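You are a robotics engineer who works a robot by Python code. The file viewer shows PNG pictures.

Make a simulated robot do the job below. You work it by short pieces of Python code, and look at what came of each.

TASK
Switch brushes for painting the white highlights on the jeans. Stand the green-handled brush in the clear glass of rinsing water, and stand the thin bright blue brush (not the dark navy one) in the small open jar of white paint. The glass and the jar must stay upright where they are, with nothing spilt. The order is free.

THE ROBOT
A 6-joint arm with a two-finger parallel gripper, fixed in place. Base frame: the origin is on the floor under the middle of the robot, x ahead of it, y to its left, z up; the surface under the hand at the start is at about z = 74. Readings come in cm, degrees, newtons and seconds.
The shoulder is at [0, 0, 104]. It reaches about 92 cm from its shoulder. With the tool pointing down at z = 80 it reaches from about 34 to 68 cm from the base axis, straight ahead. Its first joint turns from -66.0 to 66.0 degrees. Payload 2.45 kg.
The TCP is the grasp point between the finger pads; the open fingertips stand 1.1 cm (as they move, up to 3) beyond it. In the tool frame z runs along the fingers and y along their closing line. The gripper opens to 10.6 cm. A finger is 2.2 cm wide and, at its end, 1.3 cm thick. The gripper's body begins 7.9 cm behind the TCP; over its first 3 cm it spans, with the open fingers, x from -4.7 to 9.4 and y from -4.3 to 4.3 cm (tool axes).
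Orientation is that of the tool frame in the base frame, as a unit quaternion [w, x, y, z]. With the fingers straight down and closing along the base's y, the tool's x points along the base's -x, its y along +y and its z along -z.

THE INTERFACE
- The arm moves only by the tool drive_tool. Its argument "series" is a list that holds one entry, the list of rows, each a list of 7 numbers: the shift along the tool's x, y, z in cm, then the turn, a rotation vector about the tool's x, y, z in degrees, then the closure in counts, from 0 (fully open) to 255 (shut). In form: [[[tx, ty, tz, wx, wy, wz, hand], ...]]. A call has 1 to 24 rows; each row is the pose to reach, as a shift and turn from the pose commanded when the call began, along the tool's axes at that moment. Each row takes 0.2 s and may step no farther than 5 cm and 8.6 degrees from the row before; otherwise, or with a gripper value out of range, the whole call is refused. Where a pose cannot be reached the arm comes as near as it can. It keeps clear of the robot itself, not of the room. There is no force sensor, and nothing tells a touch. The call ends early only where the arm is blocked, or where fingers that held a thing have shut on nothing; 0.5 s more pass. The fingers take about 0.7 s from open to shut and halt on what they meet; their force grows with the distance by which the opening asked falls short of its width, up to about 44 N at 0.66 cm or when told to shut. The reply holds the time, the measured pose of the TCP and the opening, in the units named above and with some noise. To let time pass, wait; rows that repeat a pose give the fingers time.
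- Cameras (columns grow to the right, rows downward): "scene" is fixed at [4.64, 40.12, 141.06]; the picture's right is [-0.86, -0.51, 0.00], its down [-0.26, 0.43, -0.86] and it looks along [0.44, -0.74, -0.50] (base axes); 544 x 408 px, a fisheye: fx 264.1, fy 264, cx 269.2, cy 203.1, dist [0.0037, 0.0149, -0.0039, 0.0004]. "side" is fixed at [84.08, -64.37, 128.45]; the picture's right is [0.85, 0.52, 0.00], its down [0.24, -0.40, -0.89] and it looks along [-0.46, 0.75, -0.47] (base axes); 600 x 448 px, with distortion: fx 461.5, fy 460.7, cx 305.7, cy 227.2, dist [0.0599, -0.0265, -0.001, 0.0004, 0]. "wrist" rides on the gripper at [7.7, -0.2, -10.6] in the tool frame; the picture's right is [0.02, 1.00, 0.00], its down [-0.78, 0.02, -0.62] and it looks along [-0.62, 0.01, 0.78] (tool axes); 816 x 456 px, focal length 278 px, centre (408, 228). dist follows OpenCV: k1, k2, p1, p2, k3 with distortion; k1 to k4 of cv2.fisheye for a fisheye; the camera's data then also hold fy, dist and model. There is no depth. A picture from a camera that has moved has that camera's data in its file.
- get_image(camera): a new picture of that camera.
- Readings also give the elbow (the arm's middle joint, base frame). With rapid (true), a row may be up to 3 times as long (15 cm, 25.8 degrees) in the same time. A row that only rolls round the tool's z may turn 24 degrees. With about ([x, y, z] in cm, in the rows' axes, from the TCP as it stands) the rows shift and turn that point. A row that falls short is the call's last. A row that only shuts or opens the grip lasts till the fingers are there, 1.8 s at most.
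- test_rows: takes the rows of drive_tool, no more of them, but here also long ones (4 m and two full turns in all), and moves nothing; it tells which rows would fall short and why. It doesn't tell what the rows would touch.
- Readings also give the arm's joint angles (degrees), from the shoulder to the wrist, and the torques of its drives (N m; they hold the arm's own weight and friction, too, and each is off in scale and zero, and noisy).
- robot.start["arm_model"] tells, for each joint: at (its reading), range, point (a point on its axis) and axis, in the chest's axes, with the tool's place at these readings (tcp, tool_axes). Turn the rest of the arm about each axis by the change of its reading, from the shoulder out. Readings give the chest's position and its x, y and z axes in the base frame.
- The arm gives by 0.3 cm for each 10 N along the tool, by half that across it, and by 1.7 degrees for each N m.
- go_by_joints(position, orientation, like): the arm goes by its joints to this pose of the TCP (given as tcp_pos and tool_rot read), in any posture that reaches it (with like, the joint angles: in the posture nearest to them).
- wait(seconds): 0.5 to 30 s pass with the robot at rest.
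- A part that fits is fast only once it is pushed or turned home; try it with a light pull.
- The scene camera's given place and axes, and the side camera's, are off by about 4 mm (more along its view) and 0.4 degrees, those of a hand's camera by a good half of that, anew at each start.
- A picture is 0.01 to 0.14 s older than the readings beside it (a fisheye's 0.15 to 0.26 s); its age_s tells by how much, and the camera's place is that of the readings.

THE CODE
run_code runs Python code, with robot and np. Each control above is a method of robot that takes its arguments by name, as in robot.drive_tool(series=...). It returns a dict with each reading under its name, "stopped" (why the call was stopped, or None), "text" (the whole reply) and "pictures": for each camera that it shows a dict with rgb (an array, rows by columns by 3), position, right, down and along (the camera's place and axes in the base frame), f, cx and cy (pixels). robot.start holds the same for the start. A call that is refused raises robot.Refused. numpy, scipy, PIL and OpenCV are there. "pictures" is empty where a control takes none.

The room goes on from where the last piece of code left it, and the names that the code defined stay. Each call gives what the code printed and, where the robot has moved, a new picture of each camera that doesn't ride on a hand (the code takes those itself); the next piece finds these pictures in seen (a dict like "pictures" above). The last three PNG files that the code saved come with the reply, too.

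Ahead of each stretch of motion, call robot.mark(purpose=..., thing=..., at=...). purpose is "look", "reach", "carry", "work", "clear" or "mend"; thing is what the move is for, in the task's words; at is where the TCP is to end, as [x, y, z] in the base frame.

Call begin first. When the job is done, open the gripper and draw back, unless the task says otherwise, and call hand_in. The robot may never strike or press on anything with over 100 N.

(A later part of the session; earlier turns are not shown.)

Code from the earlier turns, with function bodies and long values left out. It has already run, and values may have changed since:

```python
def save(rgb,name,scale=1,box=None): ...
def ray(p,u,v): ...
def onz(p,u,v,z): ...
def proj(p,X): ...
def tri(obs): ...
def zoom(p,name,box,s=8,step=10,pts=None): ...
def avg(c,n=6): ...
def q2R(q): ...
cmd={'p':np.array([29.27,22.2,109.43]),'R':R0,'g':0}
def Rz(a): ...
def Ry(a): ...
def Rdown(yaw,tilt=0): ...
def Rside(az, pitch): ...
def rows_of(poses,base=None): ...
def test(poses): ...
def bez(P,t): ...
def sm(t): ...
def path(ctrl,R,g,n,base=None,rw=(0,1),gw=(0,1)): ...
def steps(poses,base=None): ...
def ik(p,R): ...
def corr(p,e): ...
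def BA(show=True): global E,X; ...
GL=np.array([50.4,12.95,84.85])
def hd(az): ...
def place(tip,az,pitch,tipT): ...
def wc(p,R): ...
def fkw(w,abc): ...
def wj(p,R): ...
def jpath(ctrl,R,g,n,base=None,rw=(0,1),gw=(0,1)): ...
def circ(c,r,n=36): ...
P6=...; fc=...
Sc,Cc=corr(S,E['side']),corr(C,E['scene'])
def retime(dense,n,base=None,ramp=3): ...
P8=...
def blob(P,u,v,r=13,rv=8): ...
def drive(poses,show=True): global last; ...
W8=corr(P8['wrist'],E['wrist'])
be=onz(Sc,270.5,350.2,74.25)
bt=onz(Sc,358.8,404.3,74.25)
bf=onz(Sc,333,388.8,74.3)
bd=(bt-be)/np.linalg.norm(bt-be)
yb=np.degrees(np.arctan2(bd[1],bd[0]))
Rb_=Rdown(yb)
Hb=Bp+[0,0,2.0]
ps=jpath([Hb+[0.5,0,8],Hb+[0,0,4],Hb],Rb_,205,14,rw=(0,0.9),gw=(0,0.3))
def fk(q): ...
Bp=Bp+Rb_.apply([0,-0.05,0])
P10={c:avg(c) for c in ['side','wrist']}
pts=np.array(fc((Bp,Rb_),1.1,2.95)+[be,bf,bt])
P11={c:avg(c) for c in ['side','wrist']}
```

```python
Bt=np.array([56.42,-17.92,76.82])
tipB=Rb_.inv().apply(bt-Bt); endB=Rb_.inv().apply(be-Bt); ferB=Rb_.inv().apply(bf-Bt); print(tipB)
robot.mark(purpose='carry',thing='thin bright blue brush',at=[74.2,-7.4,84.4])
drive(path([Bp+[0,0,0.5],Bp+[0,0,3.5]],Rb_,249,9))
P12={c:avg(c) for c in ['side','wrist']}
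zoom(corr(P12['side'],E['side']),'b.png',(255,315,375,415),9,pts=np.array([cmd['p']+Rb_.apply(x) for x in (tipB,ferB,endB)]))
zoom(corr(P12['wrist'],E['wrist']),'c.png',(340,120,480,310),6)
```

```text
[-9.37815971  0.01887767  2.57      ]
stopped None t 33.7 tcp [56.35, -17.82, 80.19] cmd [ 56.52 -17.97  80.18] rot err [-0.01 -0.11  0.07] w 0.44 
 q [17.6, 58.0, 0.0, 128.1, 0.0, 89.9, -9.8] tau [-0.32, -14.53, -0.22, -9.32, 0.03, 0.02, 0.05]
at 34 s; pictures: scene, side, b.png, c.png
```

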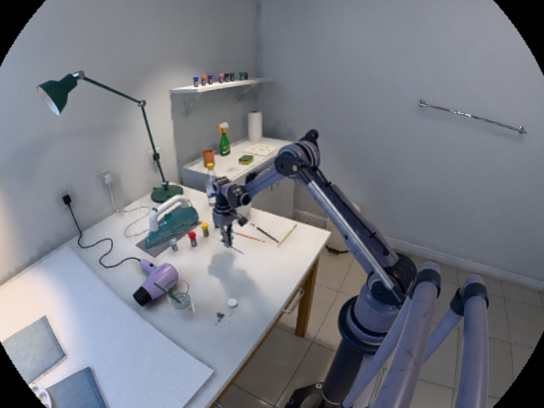

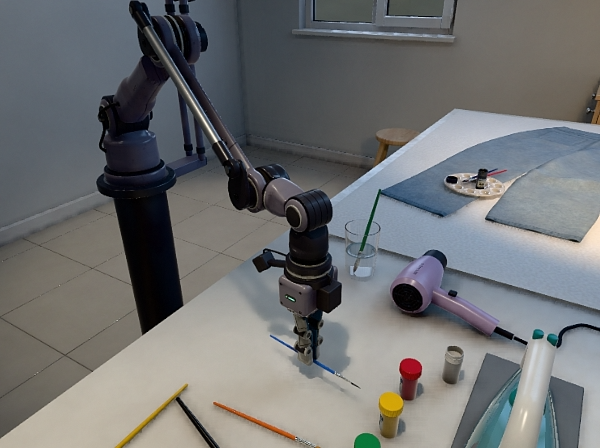

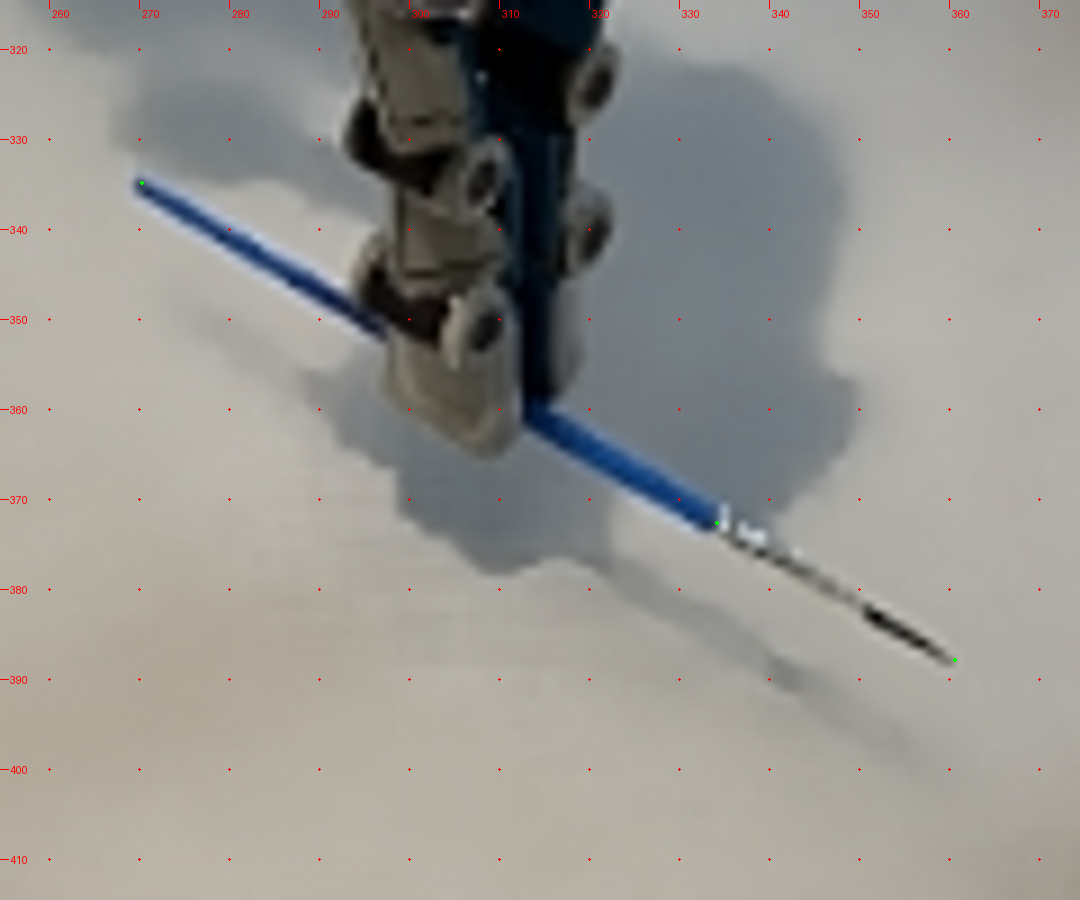

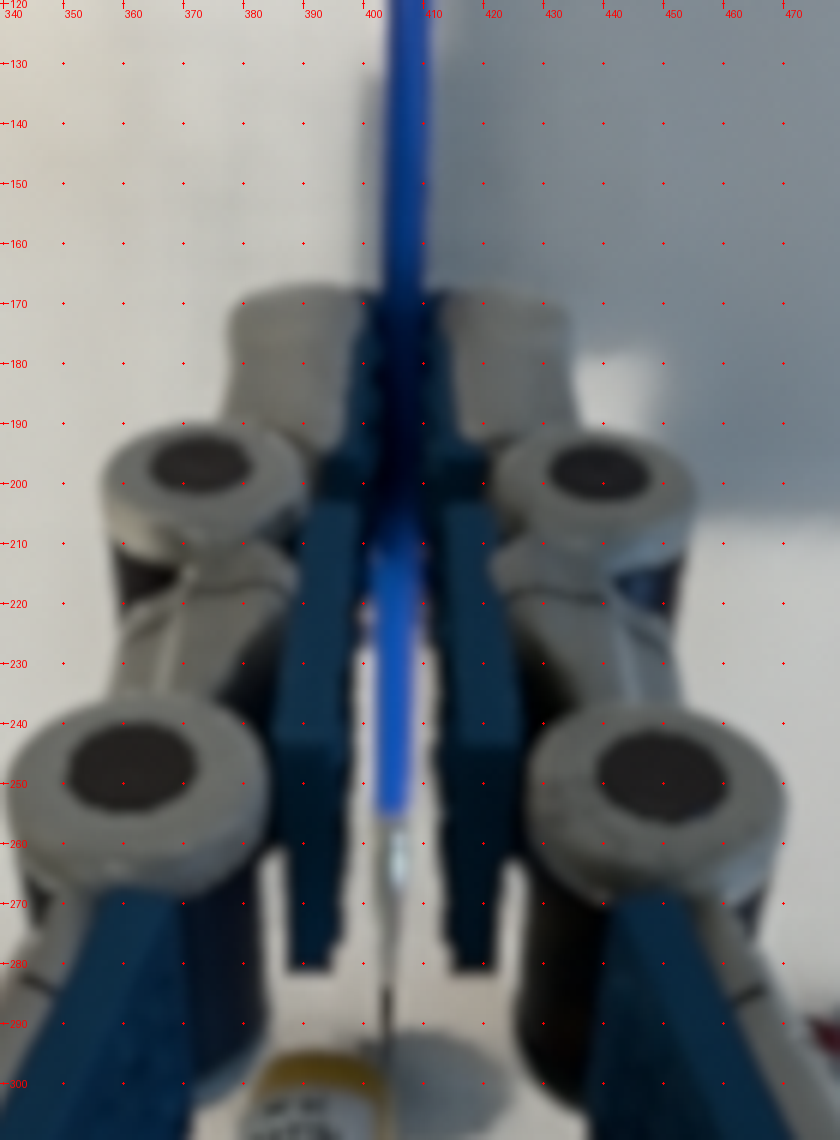

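```python
print(tri([(Sc,454.7,351),(W8,524,169.7),(corr(P6['wrist'],E['wrist']),540,373.8)]))
J=np.array([75.38,-6.85,79.5])
az=25
pj,Rj=place(J+[0,0,1.6]+0.3*hd(az),az,9,tipB)
dense=jpath([cmd['p']+[0,0,11],pj+[-4,-2.5,7],pj],Rj,249,600,rw=(0.0,0.97))
ps=retime(dense,24,ramp=3.3); print(steps(ps))
for p,R,g in ps[1::2]: print(p.round(1),(p+R.apply(tipB)).round(1),ik(p,R))
t=test(ps)
tips=np.array([p+R.apply(tipB) for p,R,g in ps])
if 'every row' in t['text'] and steps(ps)[1]<8.6 and steps(ps)[0]<5 and tips[tips[:,0]>67.5,2].min()>81:
    drive(ps)
    T13=fk(last['joint angles']); print(T13[0])
    P13={c:avg(c) for c in ['side','wrist','scene']}
    save(P13['wrist']['rgb'],'a.png',1.6)
    pts=np.vstack([circ(J,1.2,16),pj+Rj.apply(tipB),pj+Rj.apply(ferB),pj+Rj.apply(endB)])
    zoom(corr(P13['side'],E['side']),'b.png',(420,290,510,395),10,pts=pts)
    zoom(corr(P13['wrist'],E['wrist']),'c.png',(365,250,445,360),10,pts=pts)
```

```text
(array([75.39, -6.98, 79.65]), [0.03, 0.14, 0.15])
(np.float64(1.480107878381108), np.float64(8.041183328770316))
[ 56.6 -17.9  81.5] [ 65.8 -20.   79.3] [ 18.8  55.6 127.6   3.2  88.   -5.3]
[ 57.1 -17.6  84. ] [ 65.9 -21.4  82.3] [ 20.9  51.2 127.2   9.9  83.9   4.3]
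[ 58.2 -17.   86.5] [ 66.1 -22.4  85. ] [ 22.5  47.7 126.8  17.1  79.4  14.6]
[ 59.7 -16.1  88.6] [ 66.5 -22.8  86.8] [ 23.4  45.6 126.8  24.2  75.1  24.8]
[ 61.6 -15.   90.5] [ 67.1 -22.5  87.8] [ 23.8  44.8 127.3  31.5  70.6  35.1]
[ 63.7 -13.7  92. ] [ 68.  -21.5  88.1] [ 23.6  45.2 128.4  38.7  66.1  45.6]
[ 65.9 -12.4  93. ] [ 69.1 -19.9  87.6] [ 23.   46.8 129.9  45.8  61.8  55.7]
[ 68.1 -11.1  93.6] [ 70.5 -17.5  86.7] [ 22.   49.5 131.9  53.   57.3  66. ]
[70.3 -9.8 93.6] [ 72.  -14.7  85.4] [ 20.7  53.2 134.2  60.   53.   76.1]
[72.3 -8.6 93. ] [ 73.6 -11.4  83.8] [ 19.2  57.9 136.8  67.2  48.6  86.3]
[73.9 -7.6 91.8] [75.  -8.3 82.2] [ 17.7  63.1 139.3  73.7  44.6  95.6]
[74.7 -7.2 90.8] [75.7 -6.7 81.1] [ 16.9  66.4 140.5  76.7  42.7  99.9]
every row is in reach
stopped None t 39.0 tcp [74.63, -7.11, 90.71] cmd [74.67 -7.16 90.76] rot err [-0.15 -0.28  0.16] w 0.44 
 q [16.9, 66.3, 0.0, 140.7, 76.3, 42.5, 100.3] tau [-0.25, -15.66, -0.16, -9.72, 0.65, -0.29, 0.04]
[74.61175468 -7.16530351 90.63804756]
at 39 s; pictures: scene, side, a.png, b.png, c.png
```

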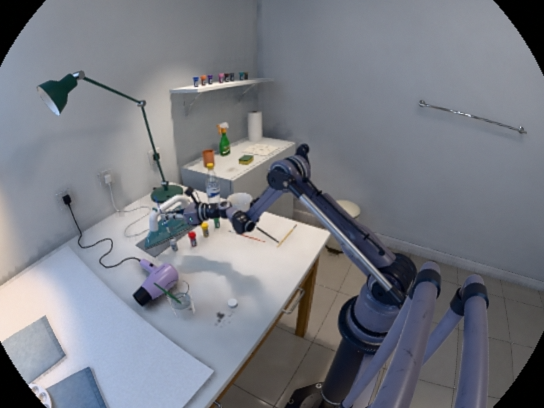

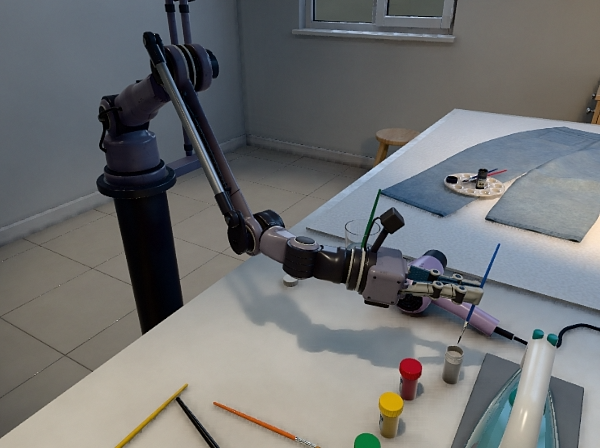

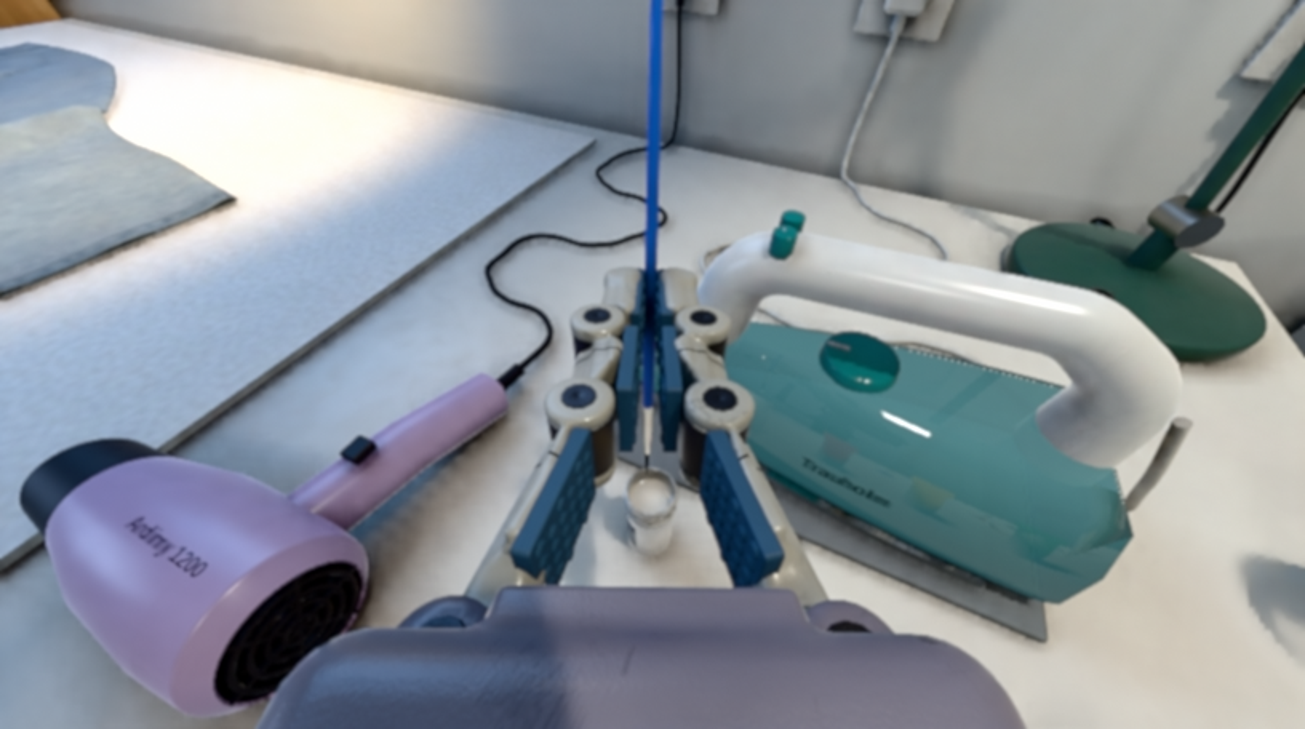

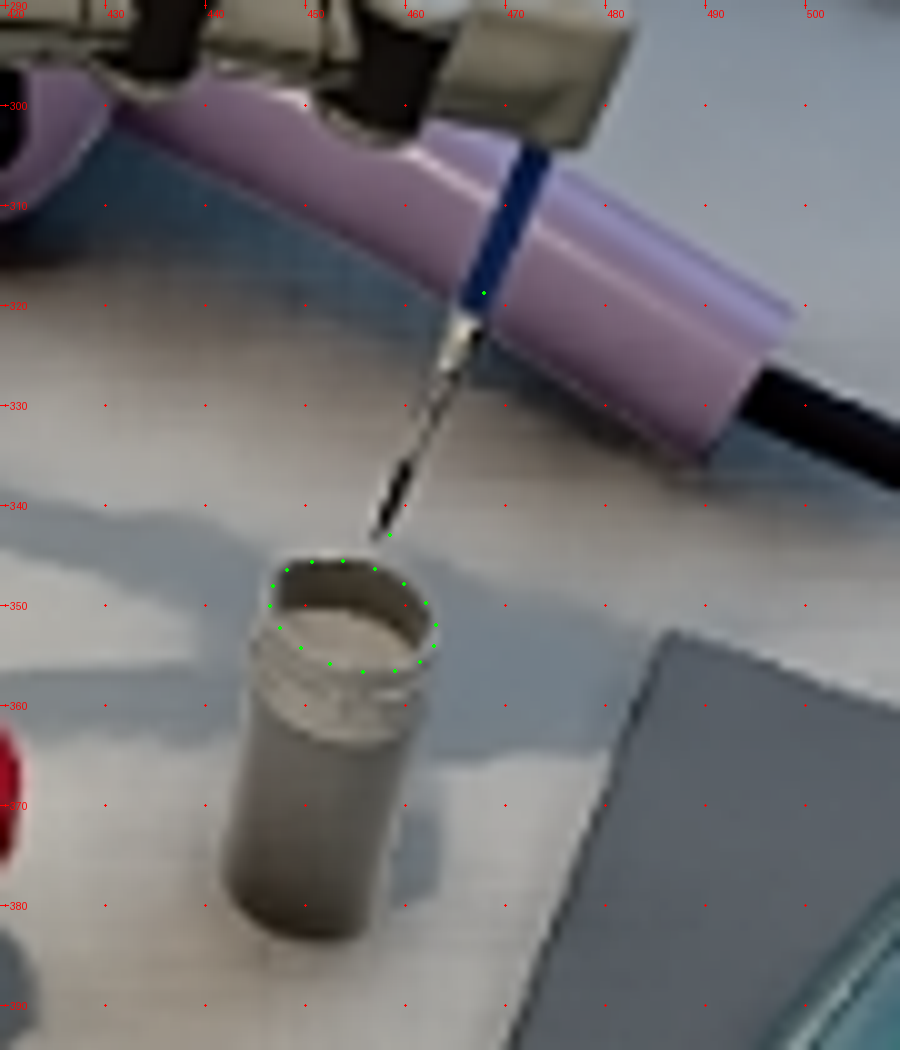

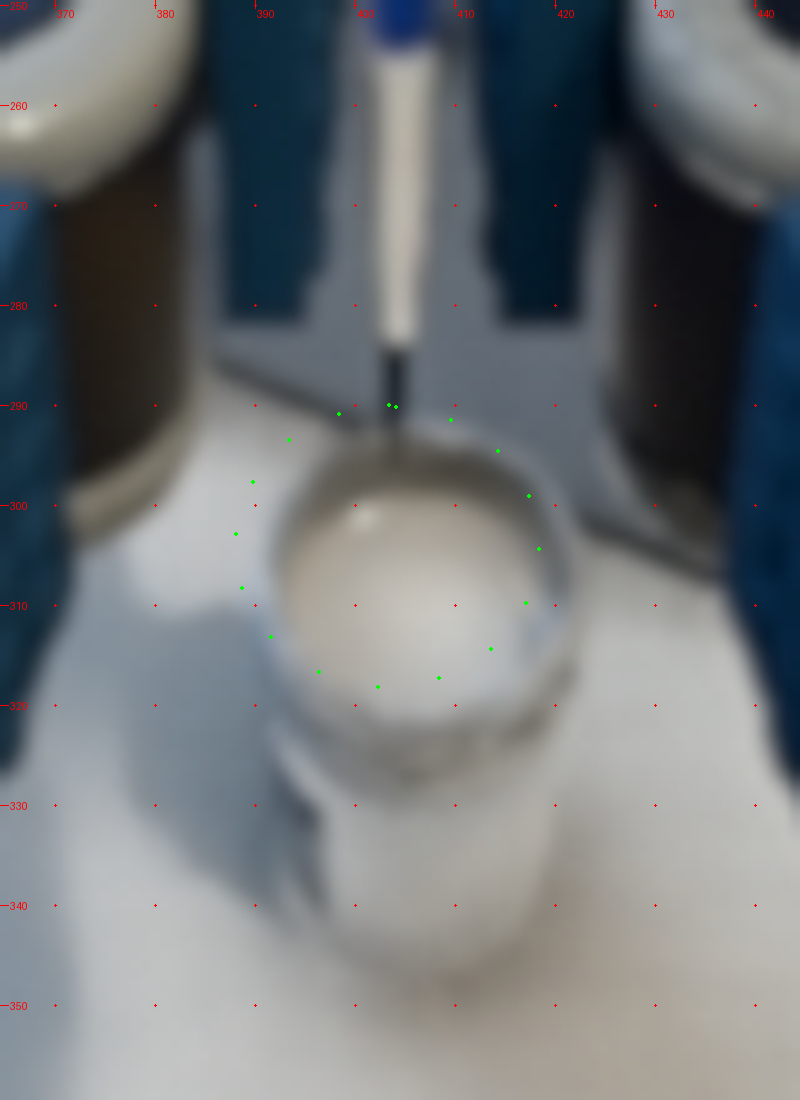

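```python
W13=corr(P13['wrist'],E['wrist'])
tp=tri([(Sc,456.8,343.6),(W13,403.8,297)]); fr=tri([(Sc,466.7,321.2),(W13,404.9,255)]); jr=tri([(Sc,454.7,351),(W13,406.5,307.3)])
print(tp,fr,jr)
A=np.array([hd(az),hd(az+90),[0,0,1]])
print('tip-jar (fwd,left,up)',A@(tp[0]-jr[0]),'fer-tip',A@(fr[0]-tp[0]),'pred tip',pj+Rj.apply(tipB),T13[0]+T13[1].apply(tipB))
print(T13[1].inv().apply(P13['wrist']['position']-T13[0]))
print('inner radius',[np.linalg.norm(onz(W13,u,v,jr[0][2])-onz(W13,406.5,307.3,jr[0][2])).round(2) for u,v in[(391.8,307),(421,307),(406.5,293.3)]])
```

```text
(array([75.36, -6.88, 80.9 ]), [0.13, 0.13]) (array([76.05, -6.57, 85.16]), [0.14, 0.14]) (array([75.29, -7.16, 79.64]), [0.15, 0.15])
tip-jar (fwd,left,up) [0.18177466 0.2241829  1.26      ] fer-tip [ 0.75636403 -0.01065119  4.26      ] pred tip [75.65189234 -6.72321452 81.1       ] [75.55297313 -6.73161707 80.96948202]
[  7.59222796  -0.18198223 -10.79467476]
inner radius [np.float64(1.14), np.float64(1.13), np.float64(1.21)]
at 39 s; pictures: none, as the robot has not moved
```

```python
tipc=pj+Rj.apply(tipB)   # commanded tip
Jc=tipc-0.18*hd(az)-0.22*hd(az+90)   # over jar axis, in commanded terms
p1,R1=place(Jc+[0,0,-4.0]-0.15*hd(az),az,9.6,tipB)
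drive(path([pj-0.25*hd(az+90)+[0,0,-0.8],p1],R1,249,8))
P14={c:avg(c) for c in ['side','wrist']}
zoom(corr(P14['side'],E['side']),'b.png',(390,290,510,405),9,pts=circ(J,1.2,16))
zoom(P14['wrist'],'c.png',(365,230,445,340),10)
```

```text
stopped None t 40.9 tcp [74.31, -7.32, 86.65] cmd [74.56 -7.45 86.78] rot err [-0.26  0.04 -0.02] w 0.44 
 q [17.1, 71.9, 0.0, 143.6, 75.7, 42.8, 100.5] tau [-0.17, -15.26, -0.39, -8.85, 0.74, -0.3, 0.07]
at 41 s; pictures: scene, side, b.png, c.png
```

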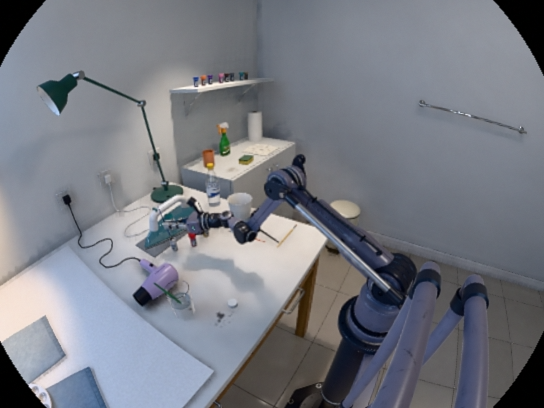

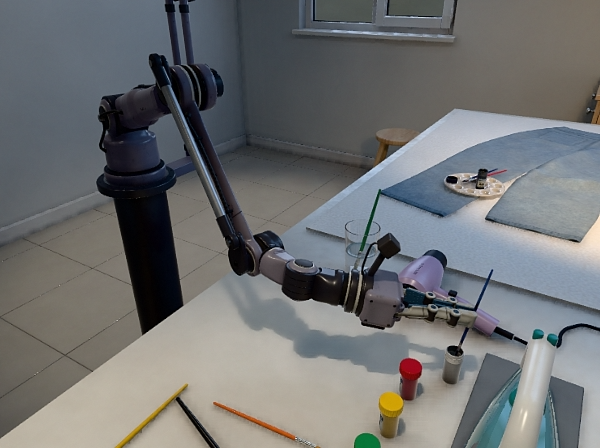

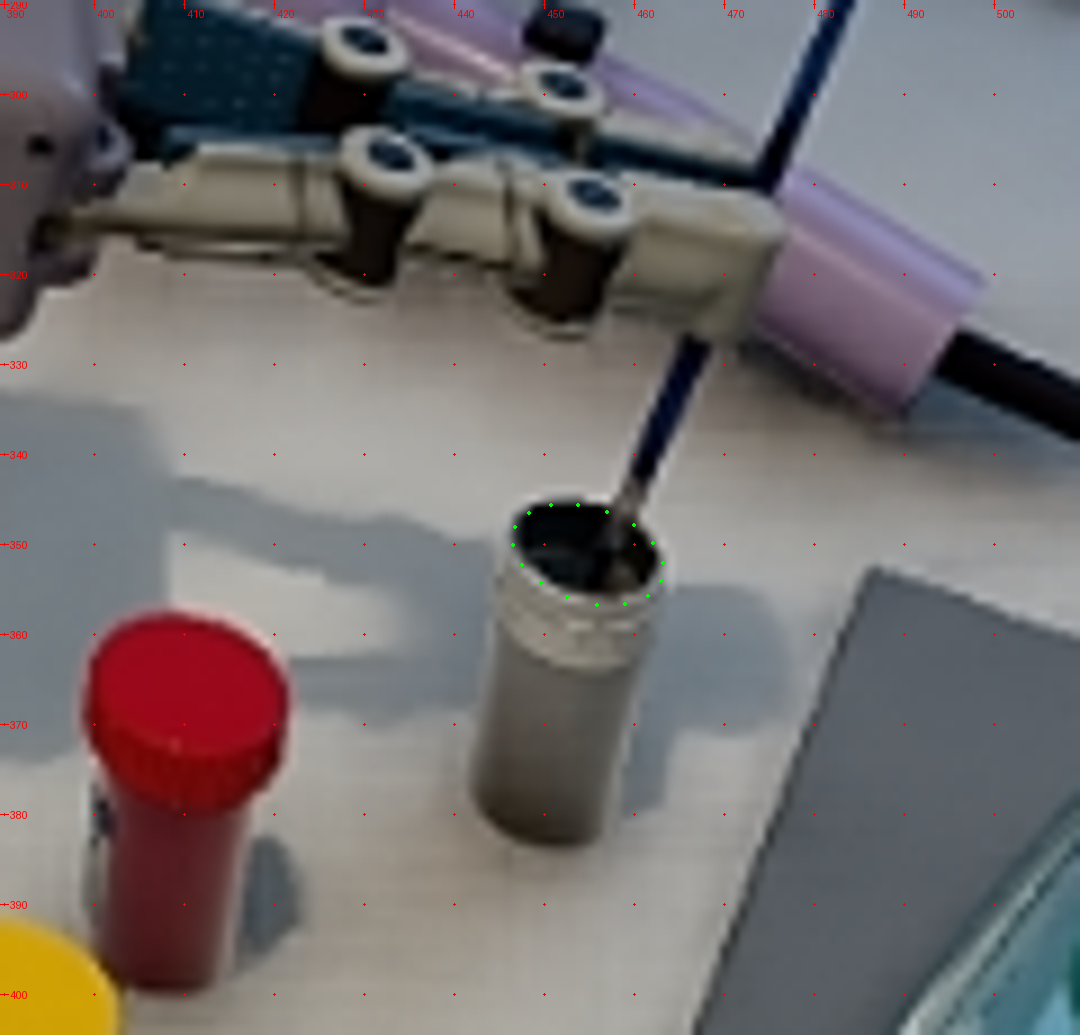

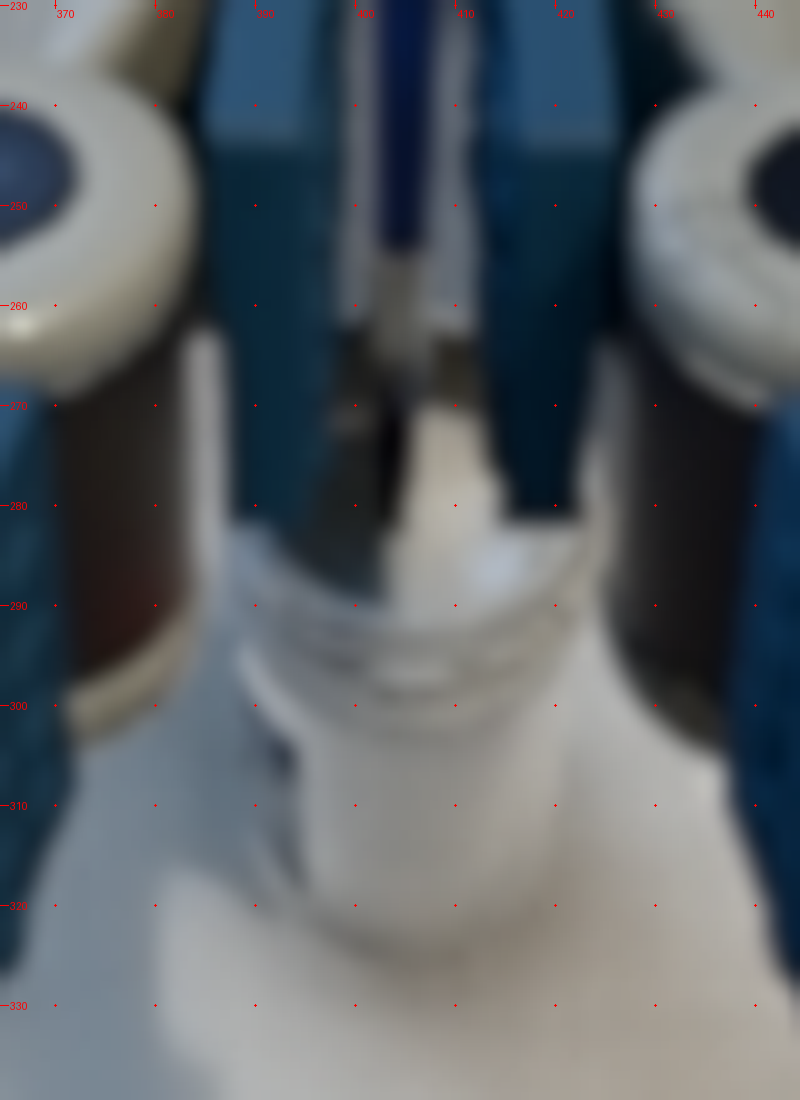

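```python
p2,R2=place(Jc+[0,0,-6.25]-0.5*hd(az)-0.05*hd(az+90),az,10.5,tipB)
drive(path([p2],R2,249,7))
T15=fk(last['joint angles']); print(T15[0]+T15[1].apply(tipB))
P15={c:avg(c) for c in ['side','wrist']}
zoom(corr(P15['side'],E['side']),'b.png',(350,270,510,405),7,pts=circ(J,1.2,16))
zoom(P15['wrist'],'c.png',(365,220,445,330),10)
```

```text
stopped None t 45.1 tcp [74.4, -7.52, 84.55] cmd [74.4  -7.58 84.54] rot err [-0.24 -0.09 -0.12] w 0.44 
 q [17.2, 74.8, 0.0, 144.8, 74.4, 43.0, 101.4] tau [-0.29, -15.62, -0.09, -8.52, 0.7, -0.32, 0.1]
[75.10295607 -7.17645381 74.81126667]
at 46 s; pictures: scene, side, b.png, c.png
```

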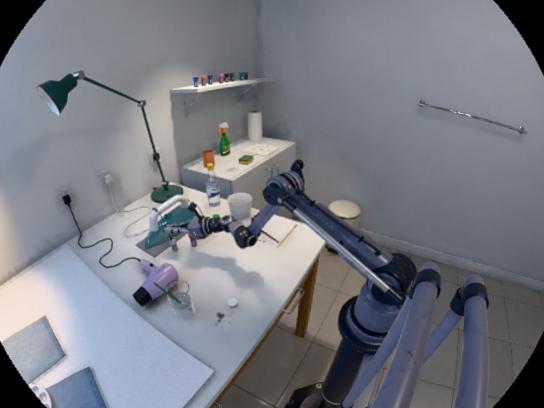

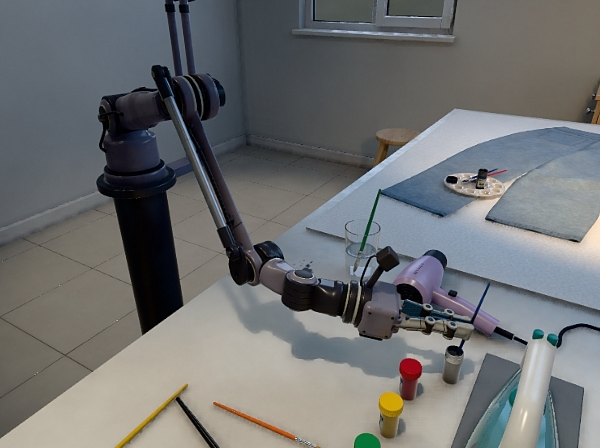

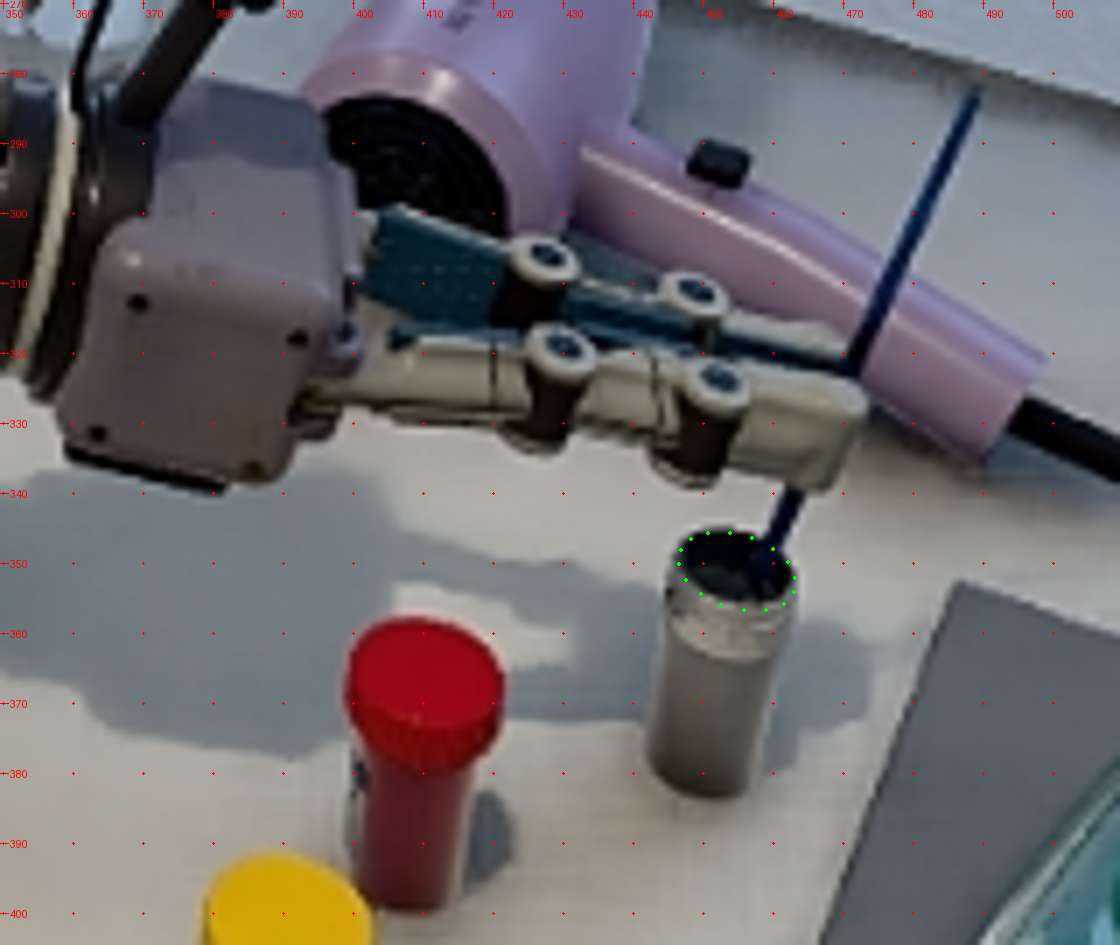

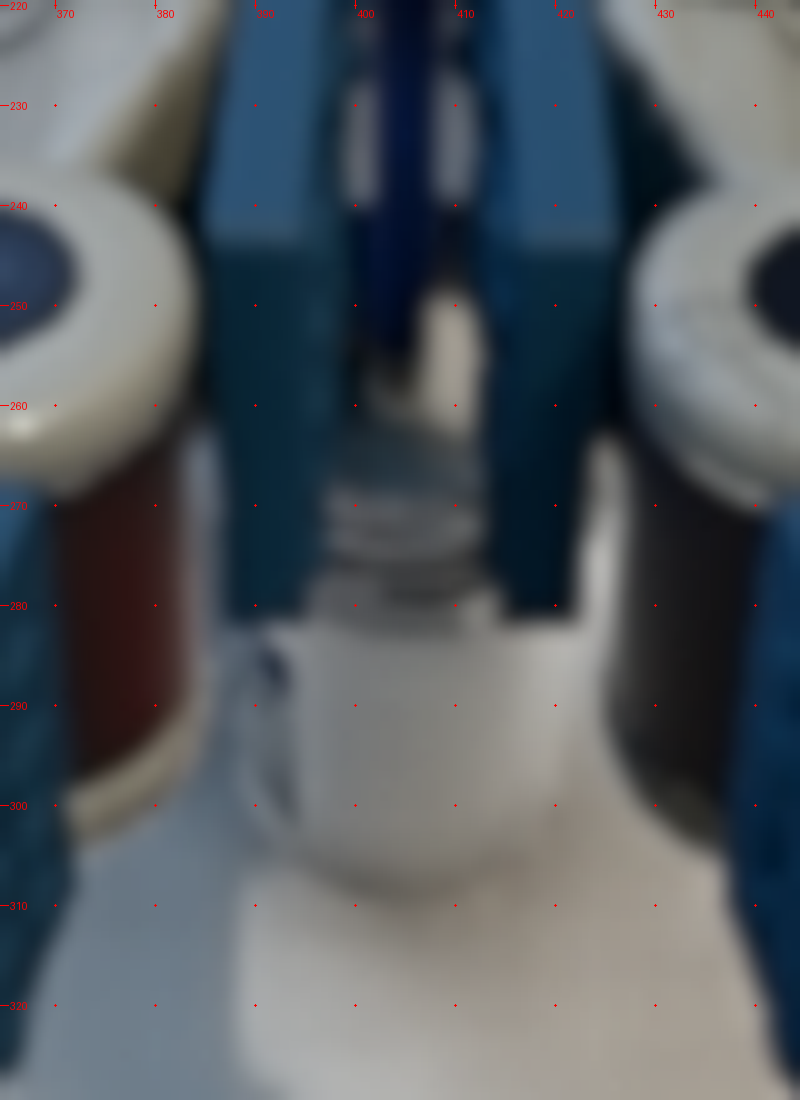

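```python
p3=p2-R2.apply([0,0,10])+[0,0,9]
b=dict(cmd,g=185)
ps=[(p2,R2,185)]+path([p2-R2.apply([0,0,7])+[0,0,1.5],p3],R2,0,11,base=b,gw=(0.3,0.9))
t=test(ps); print(steps(ps),ik(p3,R2))
if 'every row' in t['text']:
    robot.mark(purpose='clear',thing='thin bright blue brush',at=p3.round(1).tolist())
    drive(ps)
    P16={c:avg(c) for c in ['side','wrist','scene']}
    save(P16['wrist']['rgb'],'a.png',1.6)
    zoom(corr(P16['side'],E['side']),'b.png',(350,270,510,405),7,pts=circ(J,1.2,16))
    zoom(corr(P16['scene'],E['scene']),'c.png',(120,180,310,330),6,step=50,pts=np.vstack([circ(GL,3.5,16),circ(J,1.2,8)]))
```

```text
every row is in reach
(np.float64(1.988413952578768), np.float64(7.991044738720528e-15)) [ 25.   51.1 146.8  76.4  50.8  98.7]
stopped None t 50.6 tcp [65.48, -11.66, 95.41] cmd [ 65.49 -11.74  95.36] rot err [-0.15 -0.11  0.12] w 10.6 
 q [25.0, 50.8, 0.0, 147.0, 76.3, 50.7, 99.0] tau [0.29, -12.86, -0.11, -8.29, 0.9, -0.18, 0.0]
at 51 s; pictures: scene, side, a.png, b.png, c.png
```

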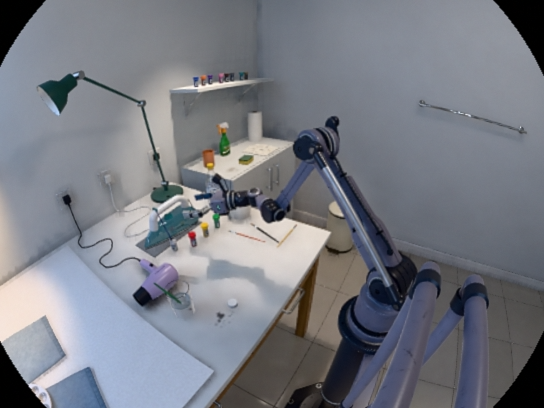

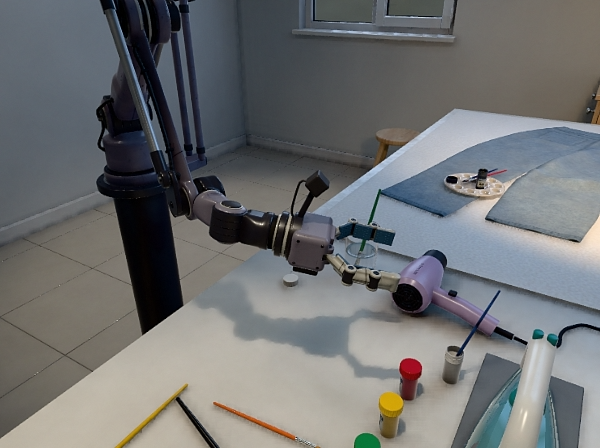

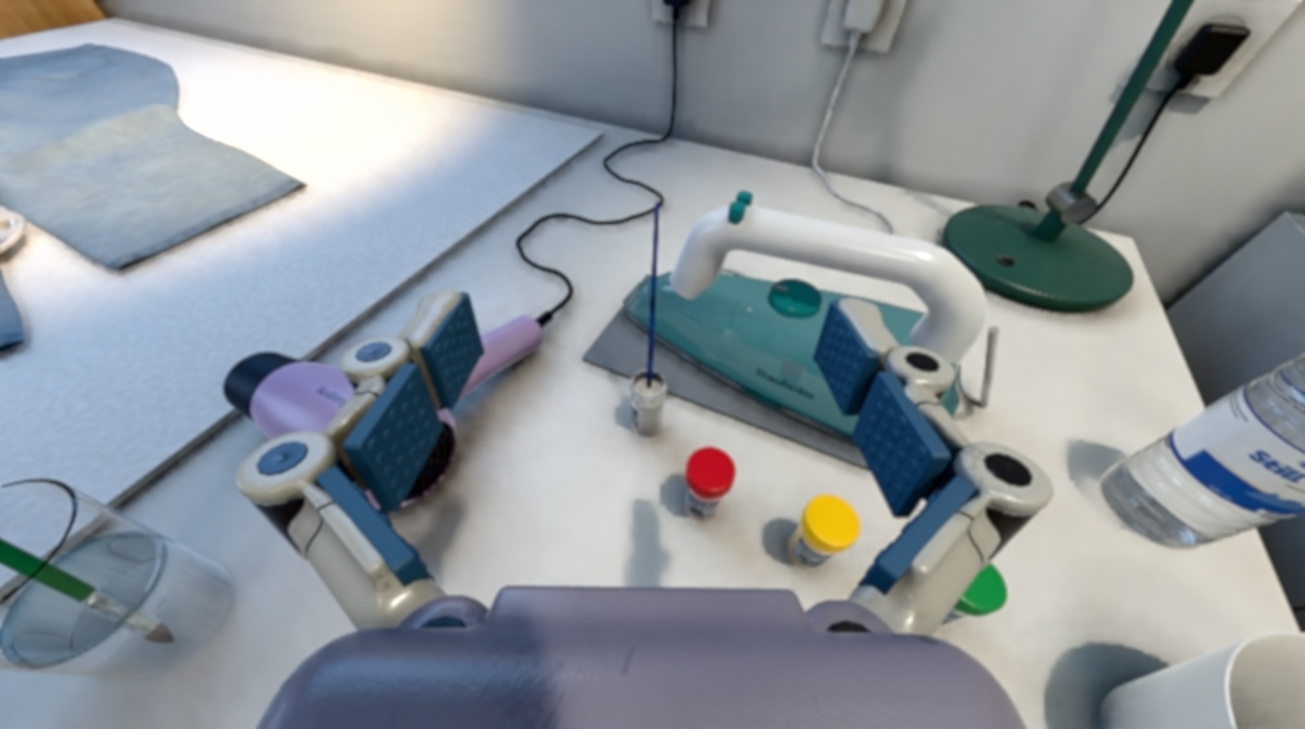

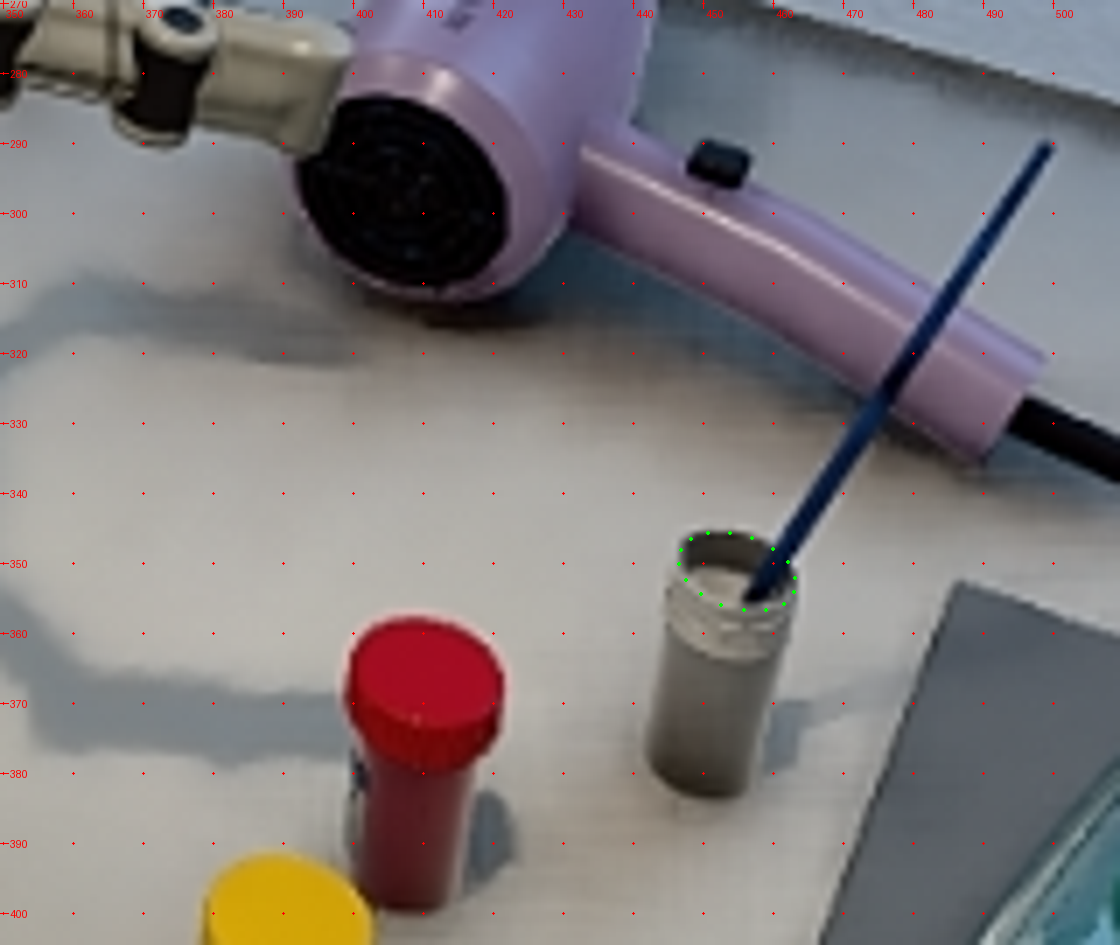

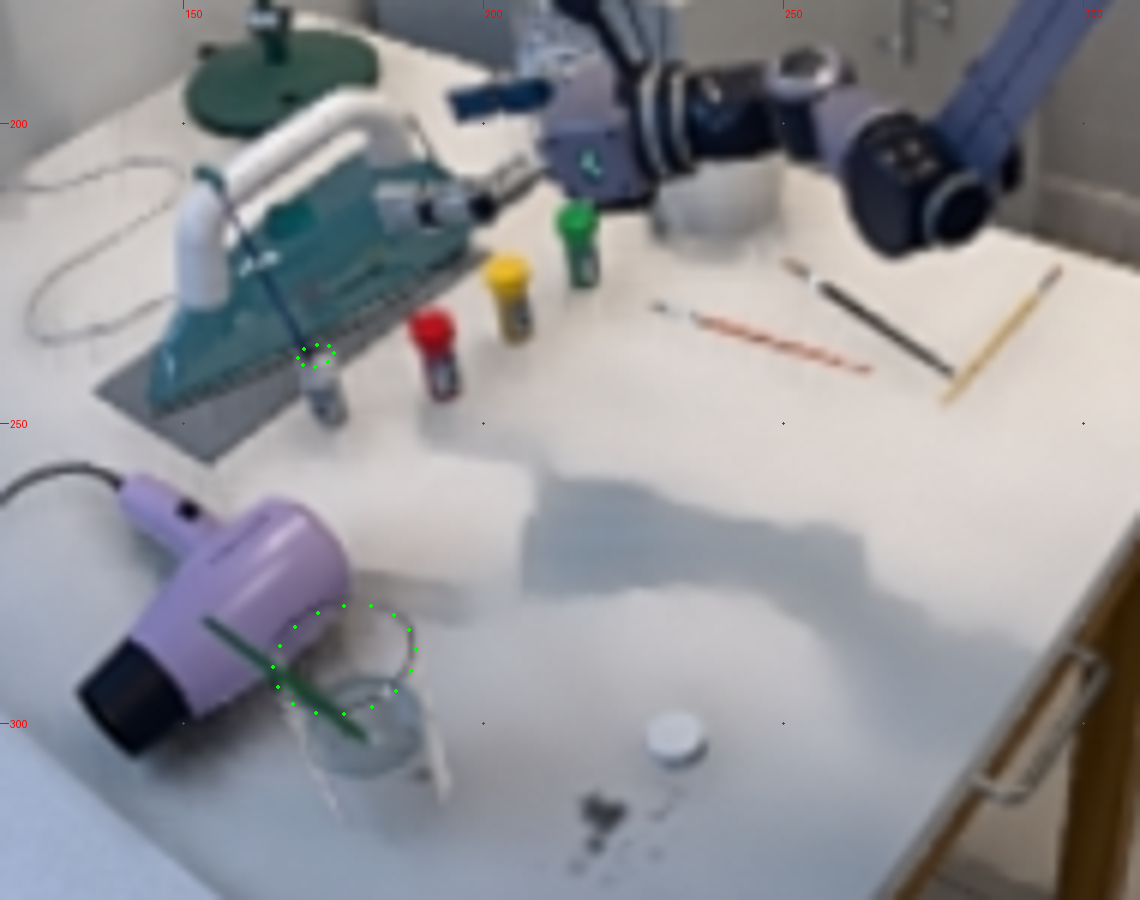

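```python
P17={c:avg(c) for c in ['side','wrist']}
print(robot.get_image(camera='side')['text'])
print('blue top',tri([(Sc,499.3,290),(corr(P17['wrist'],E['wrist']),410.3,128)]))
zoom(P17['side'],'a.png',(320,170,520,400),5,step=50)
```

```text
taken
blue top (array([79.24, -5.61, 91.24]), [0.13, 0.13])
at 54 s; pictures: a.png
```

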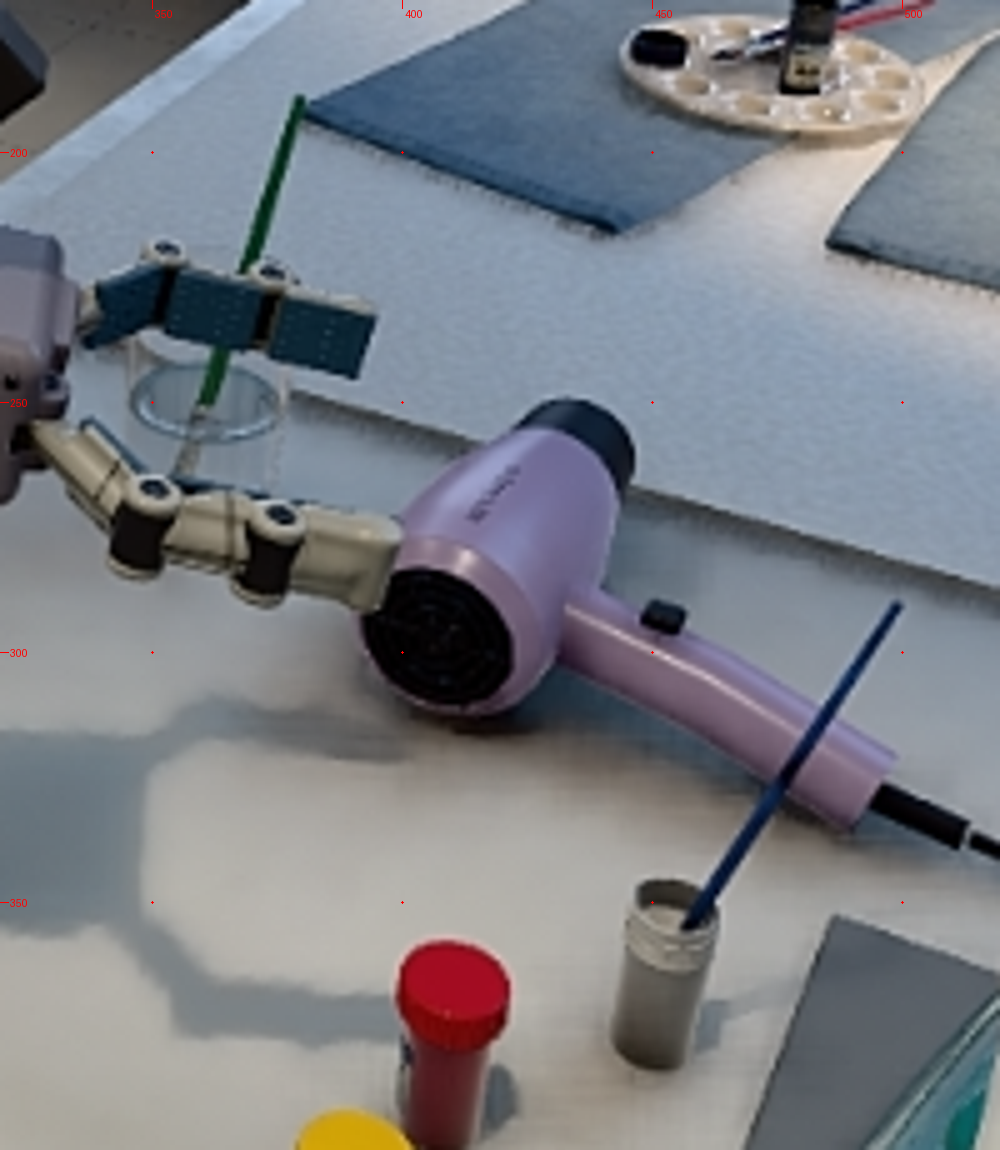

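Request:
hand_in()

```text
Handed in.
```

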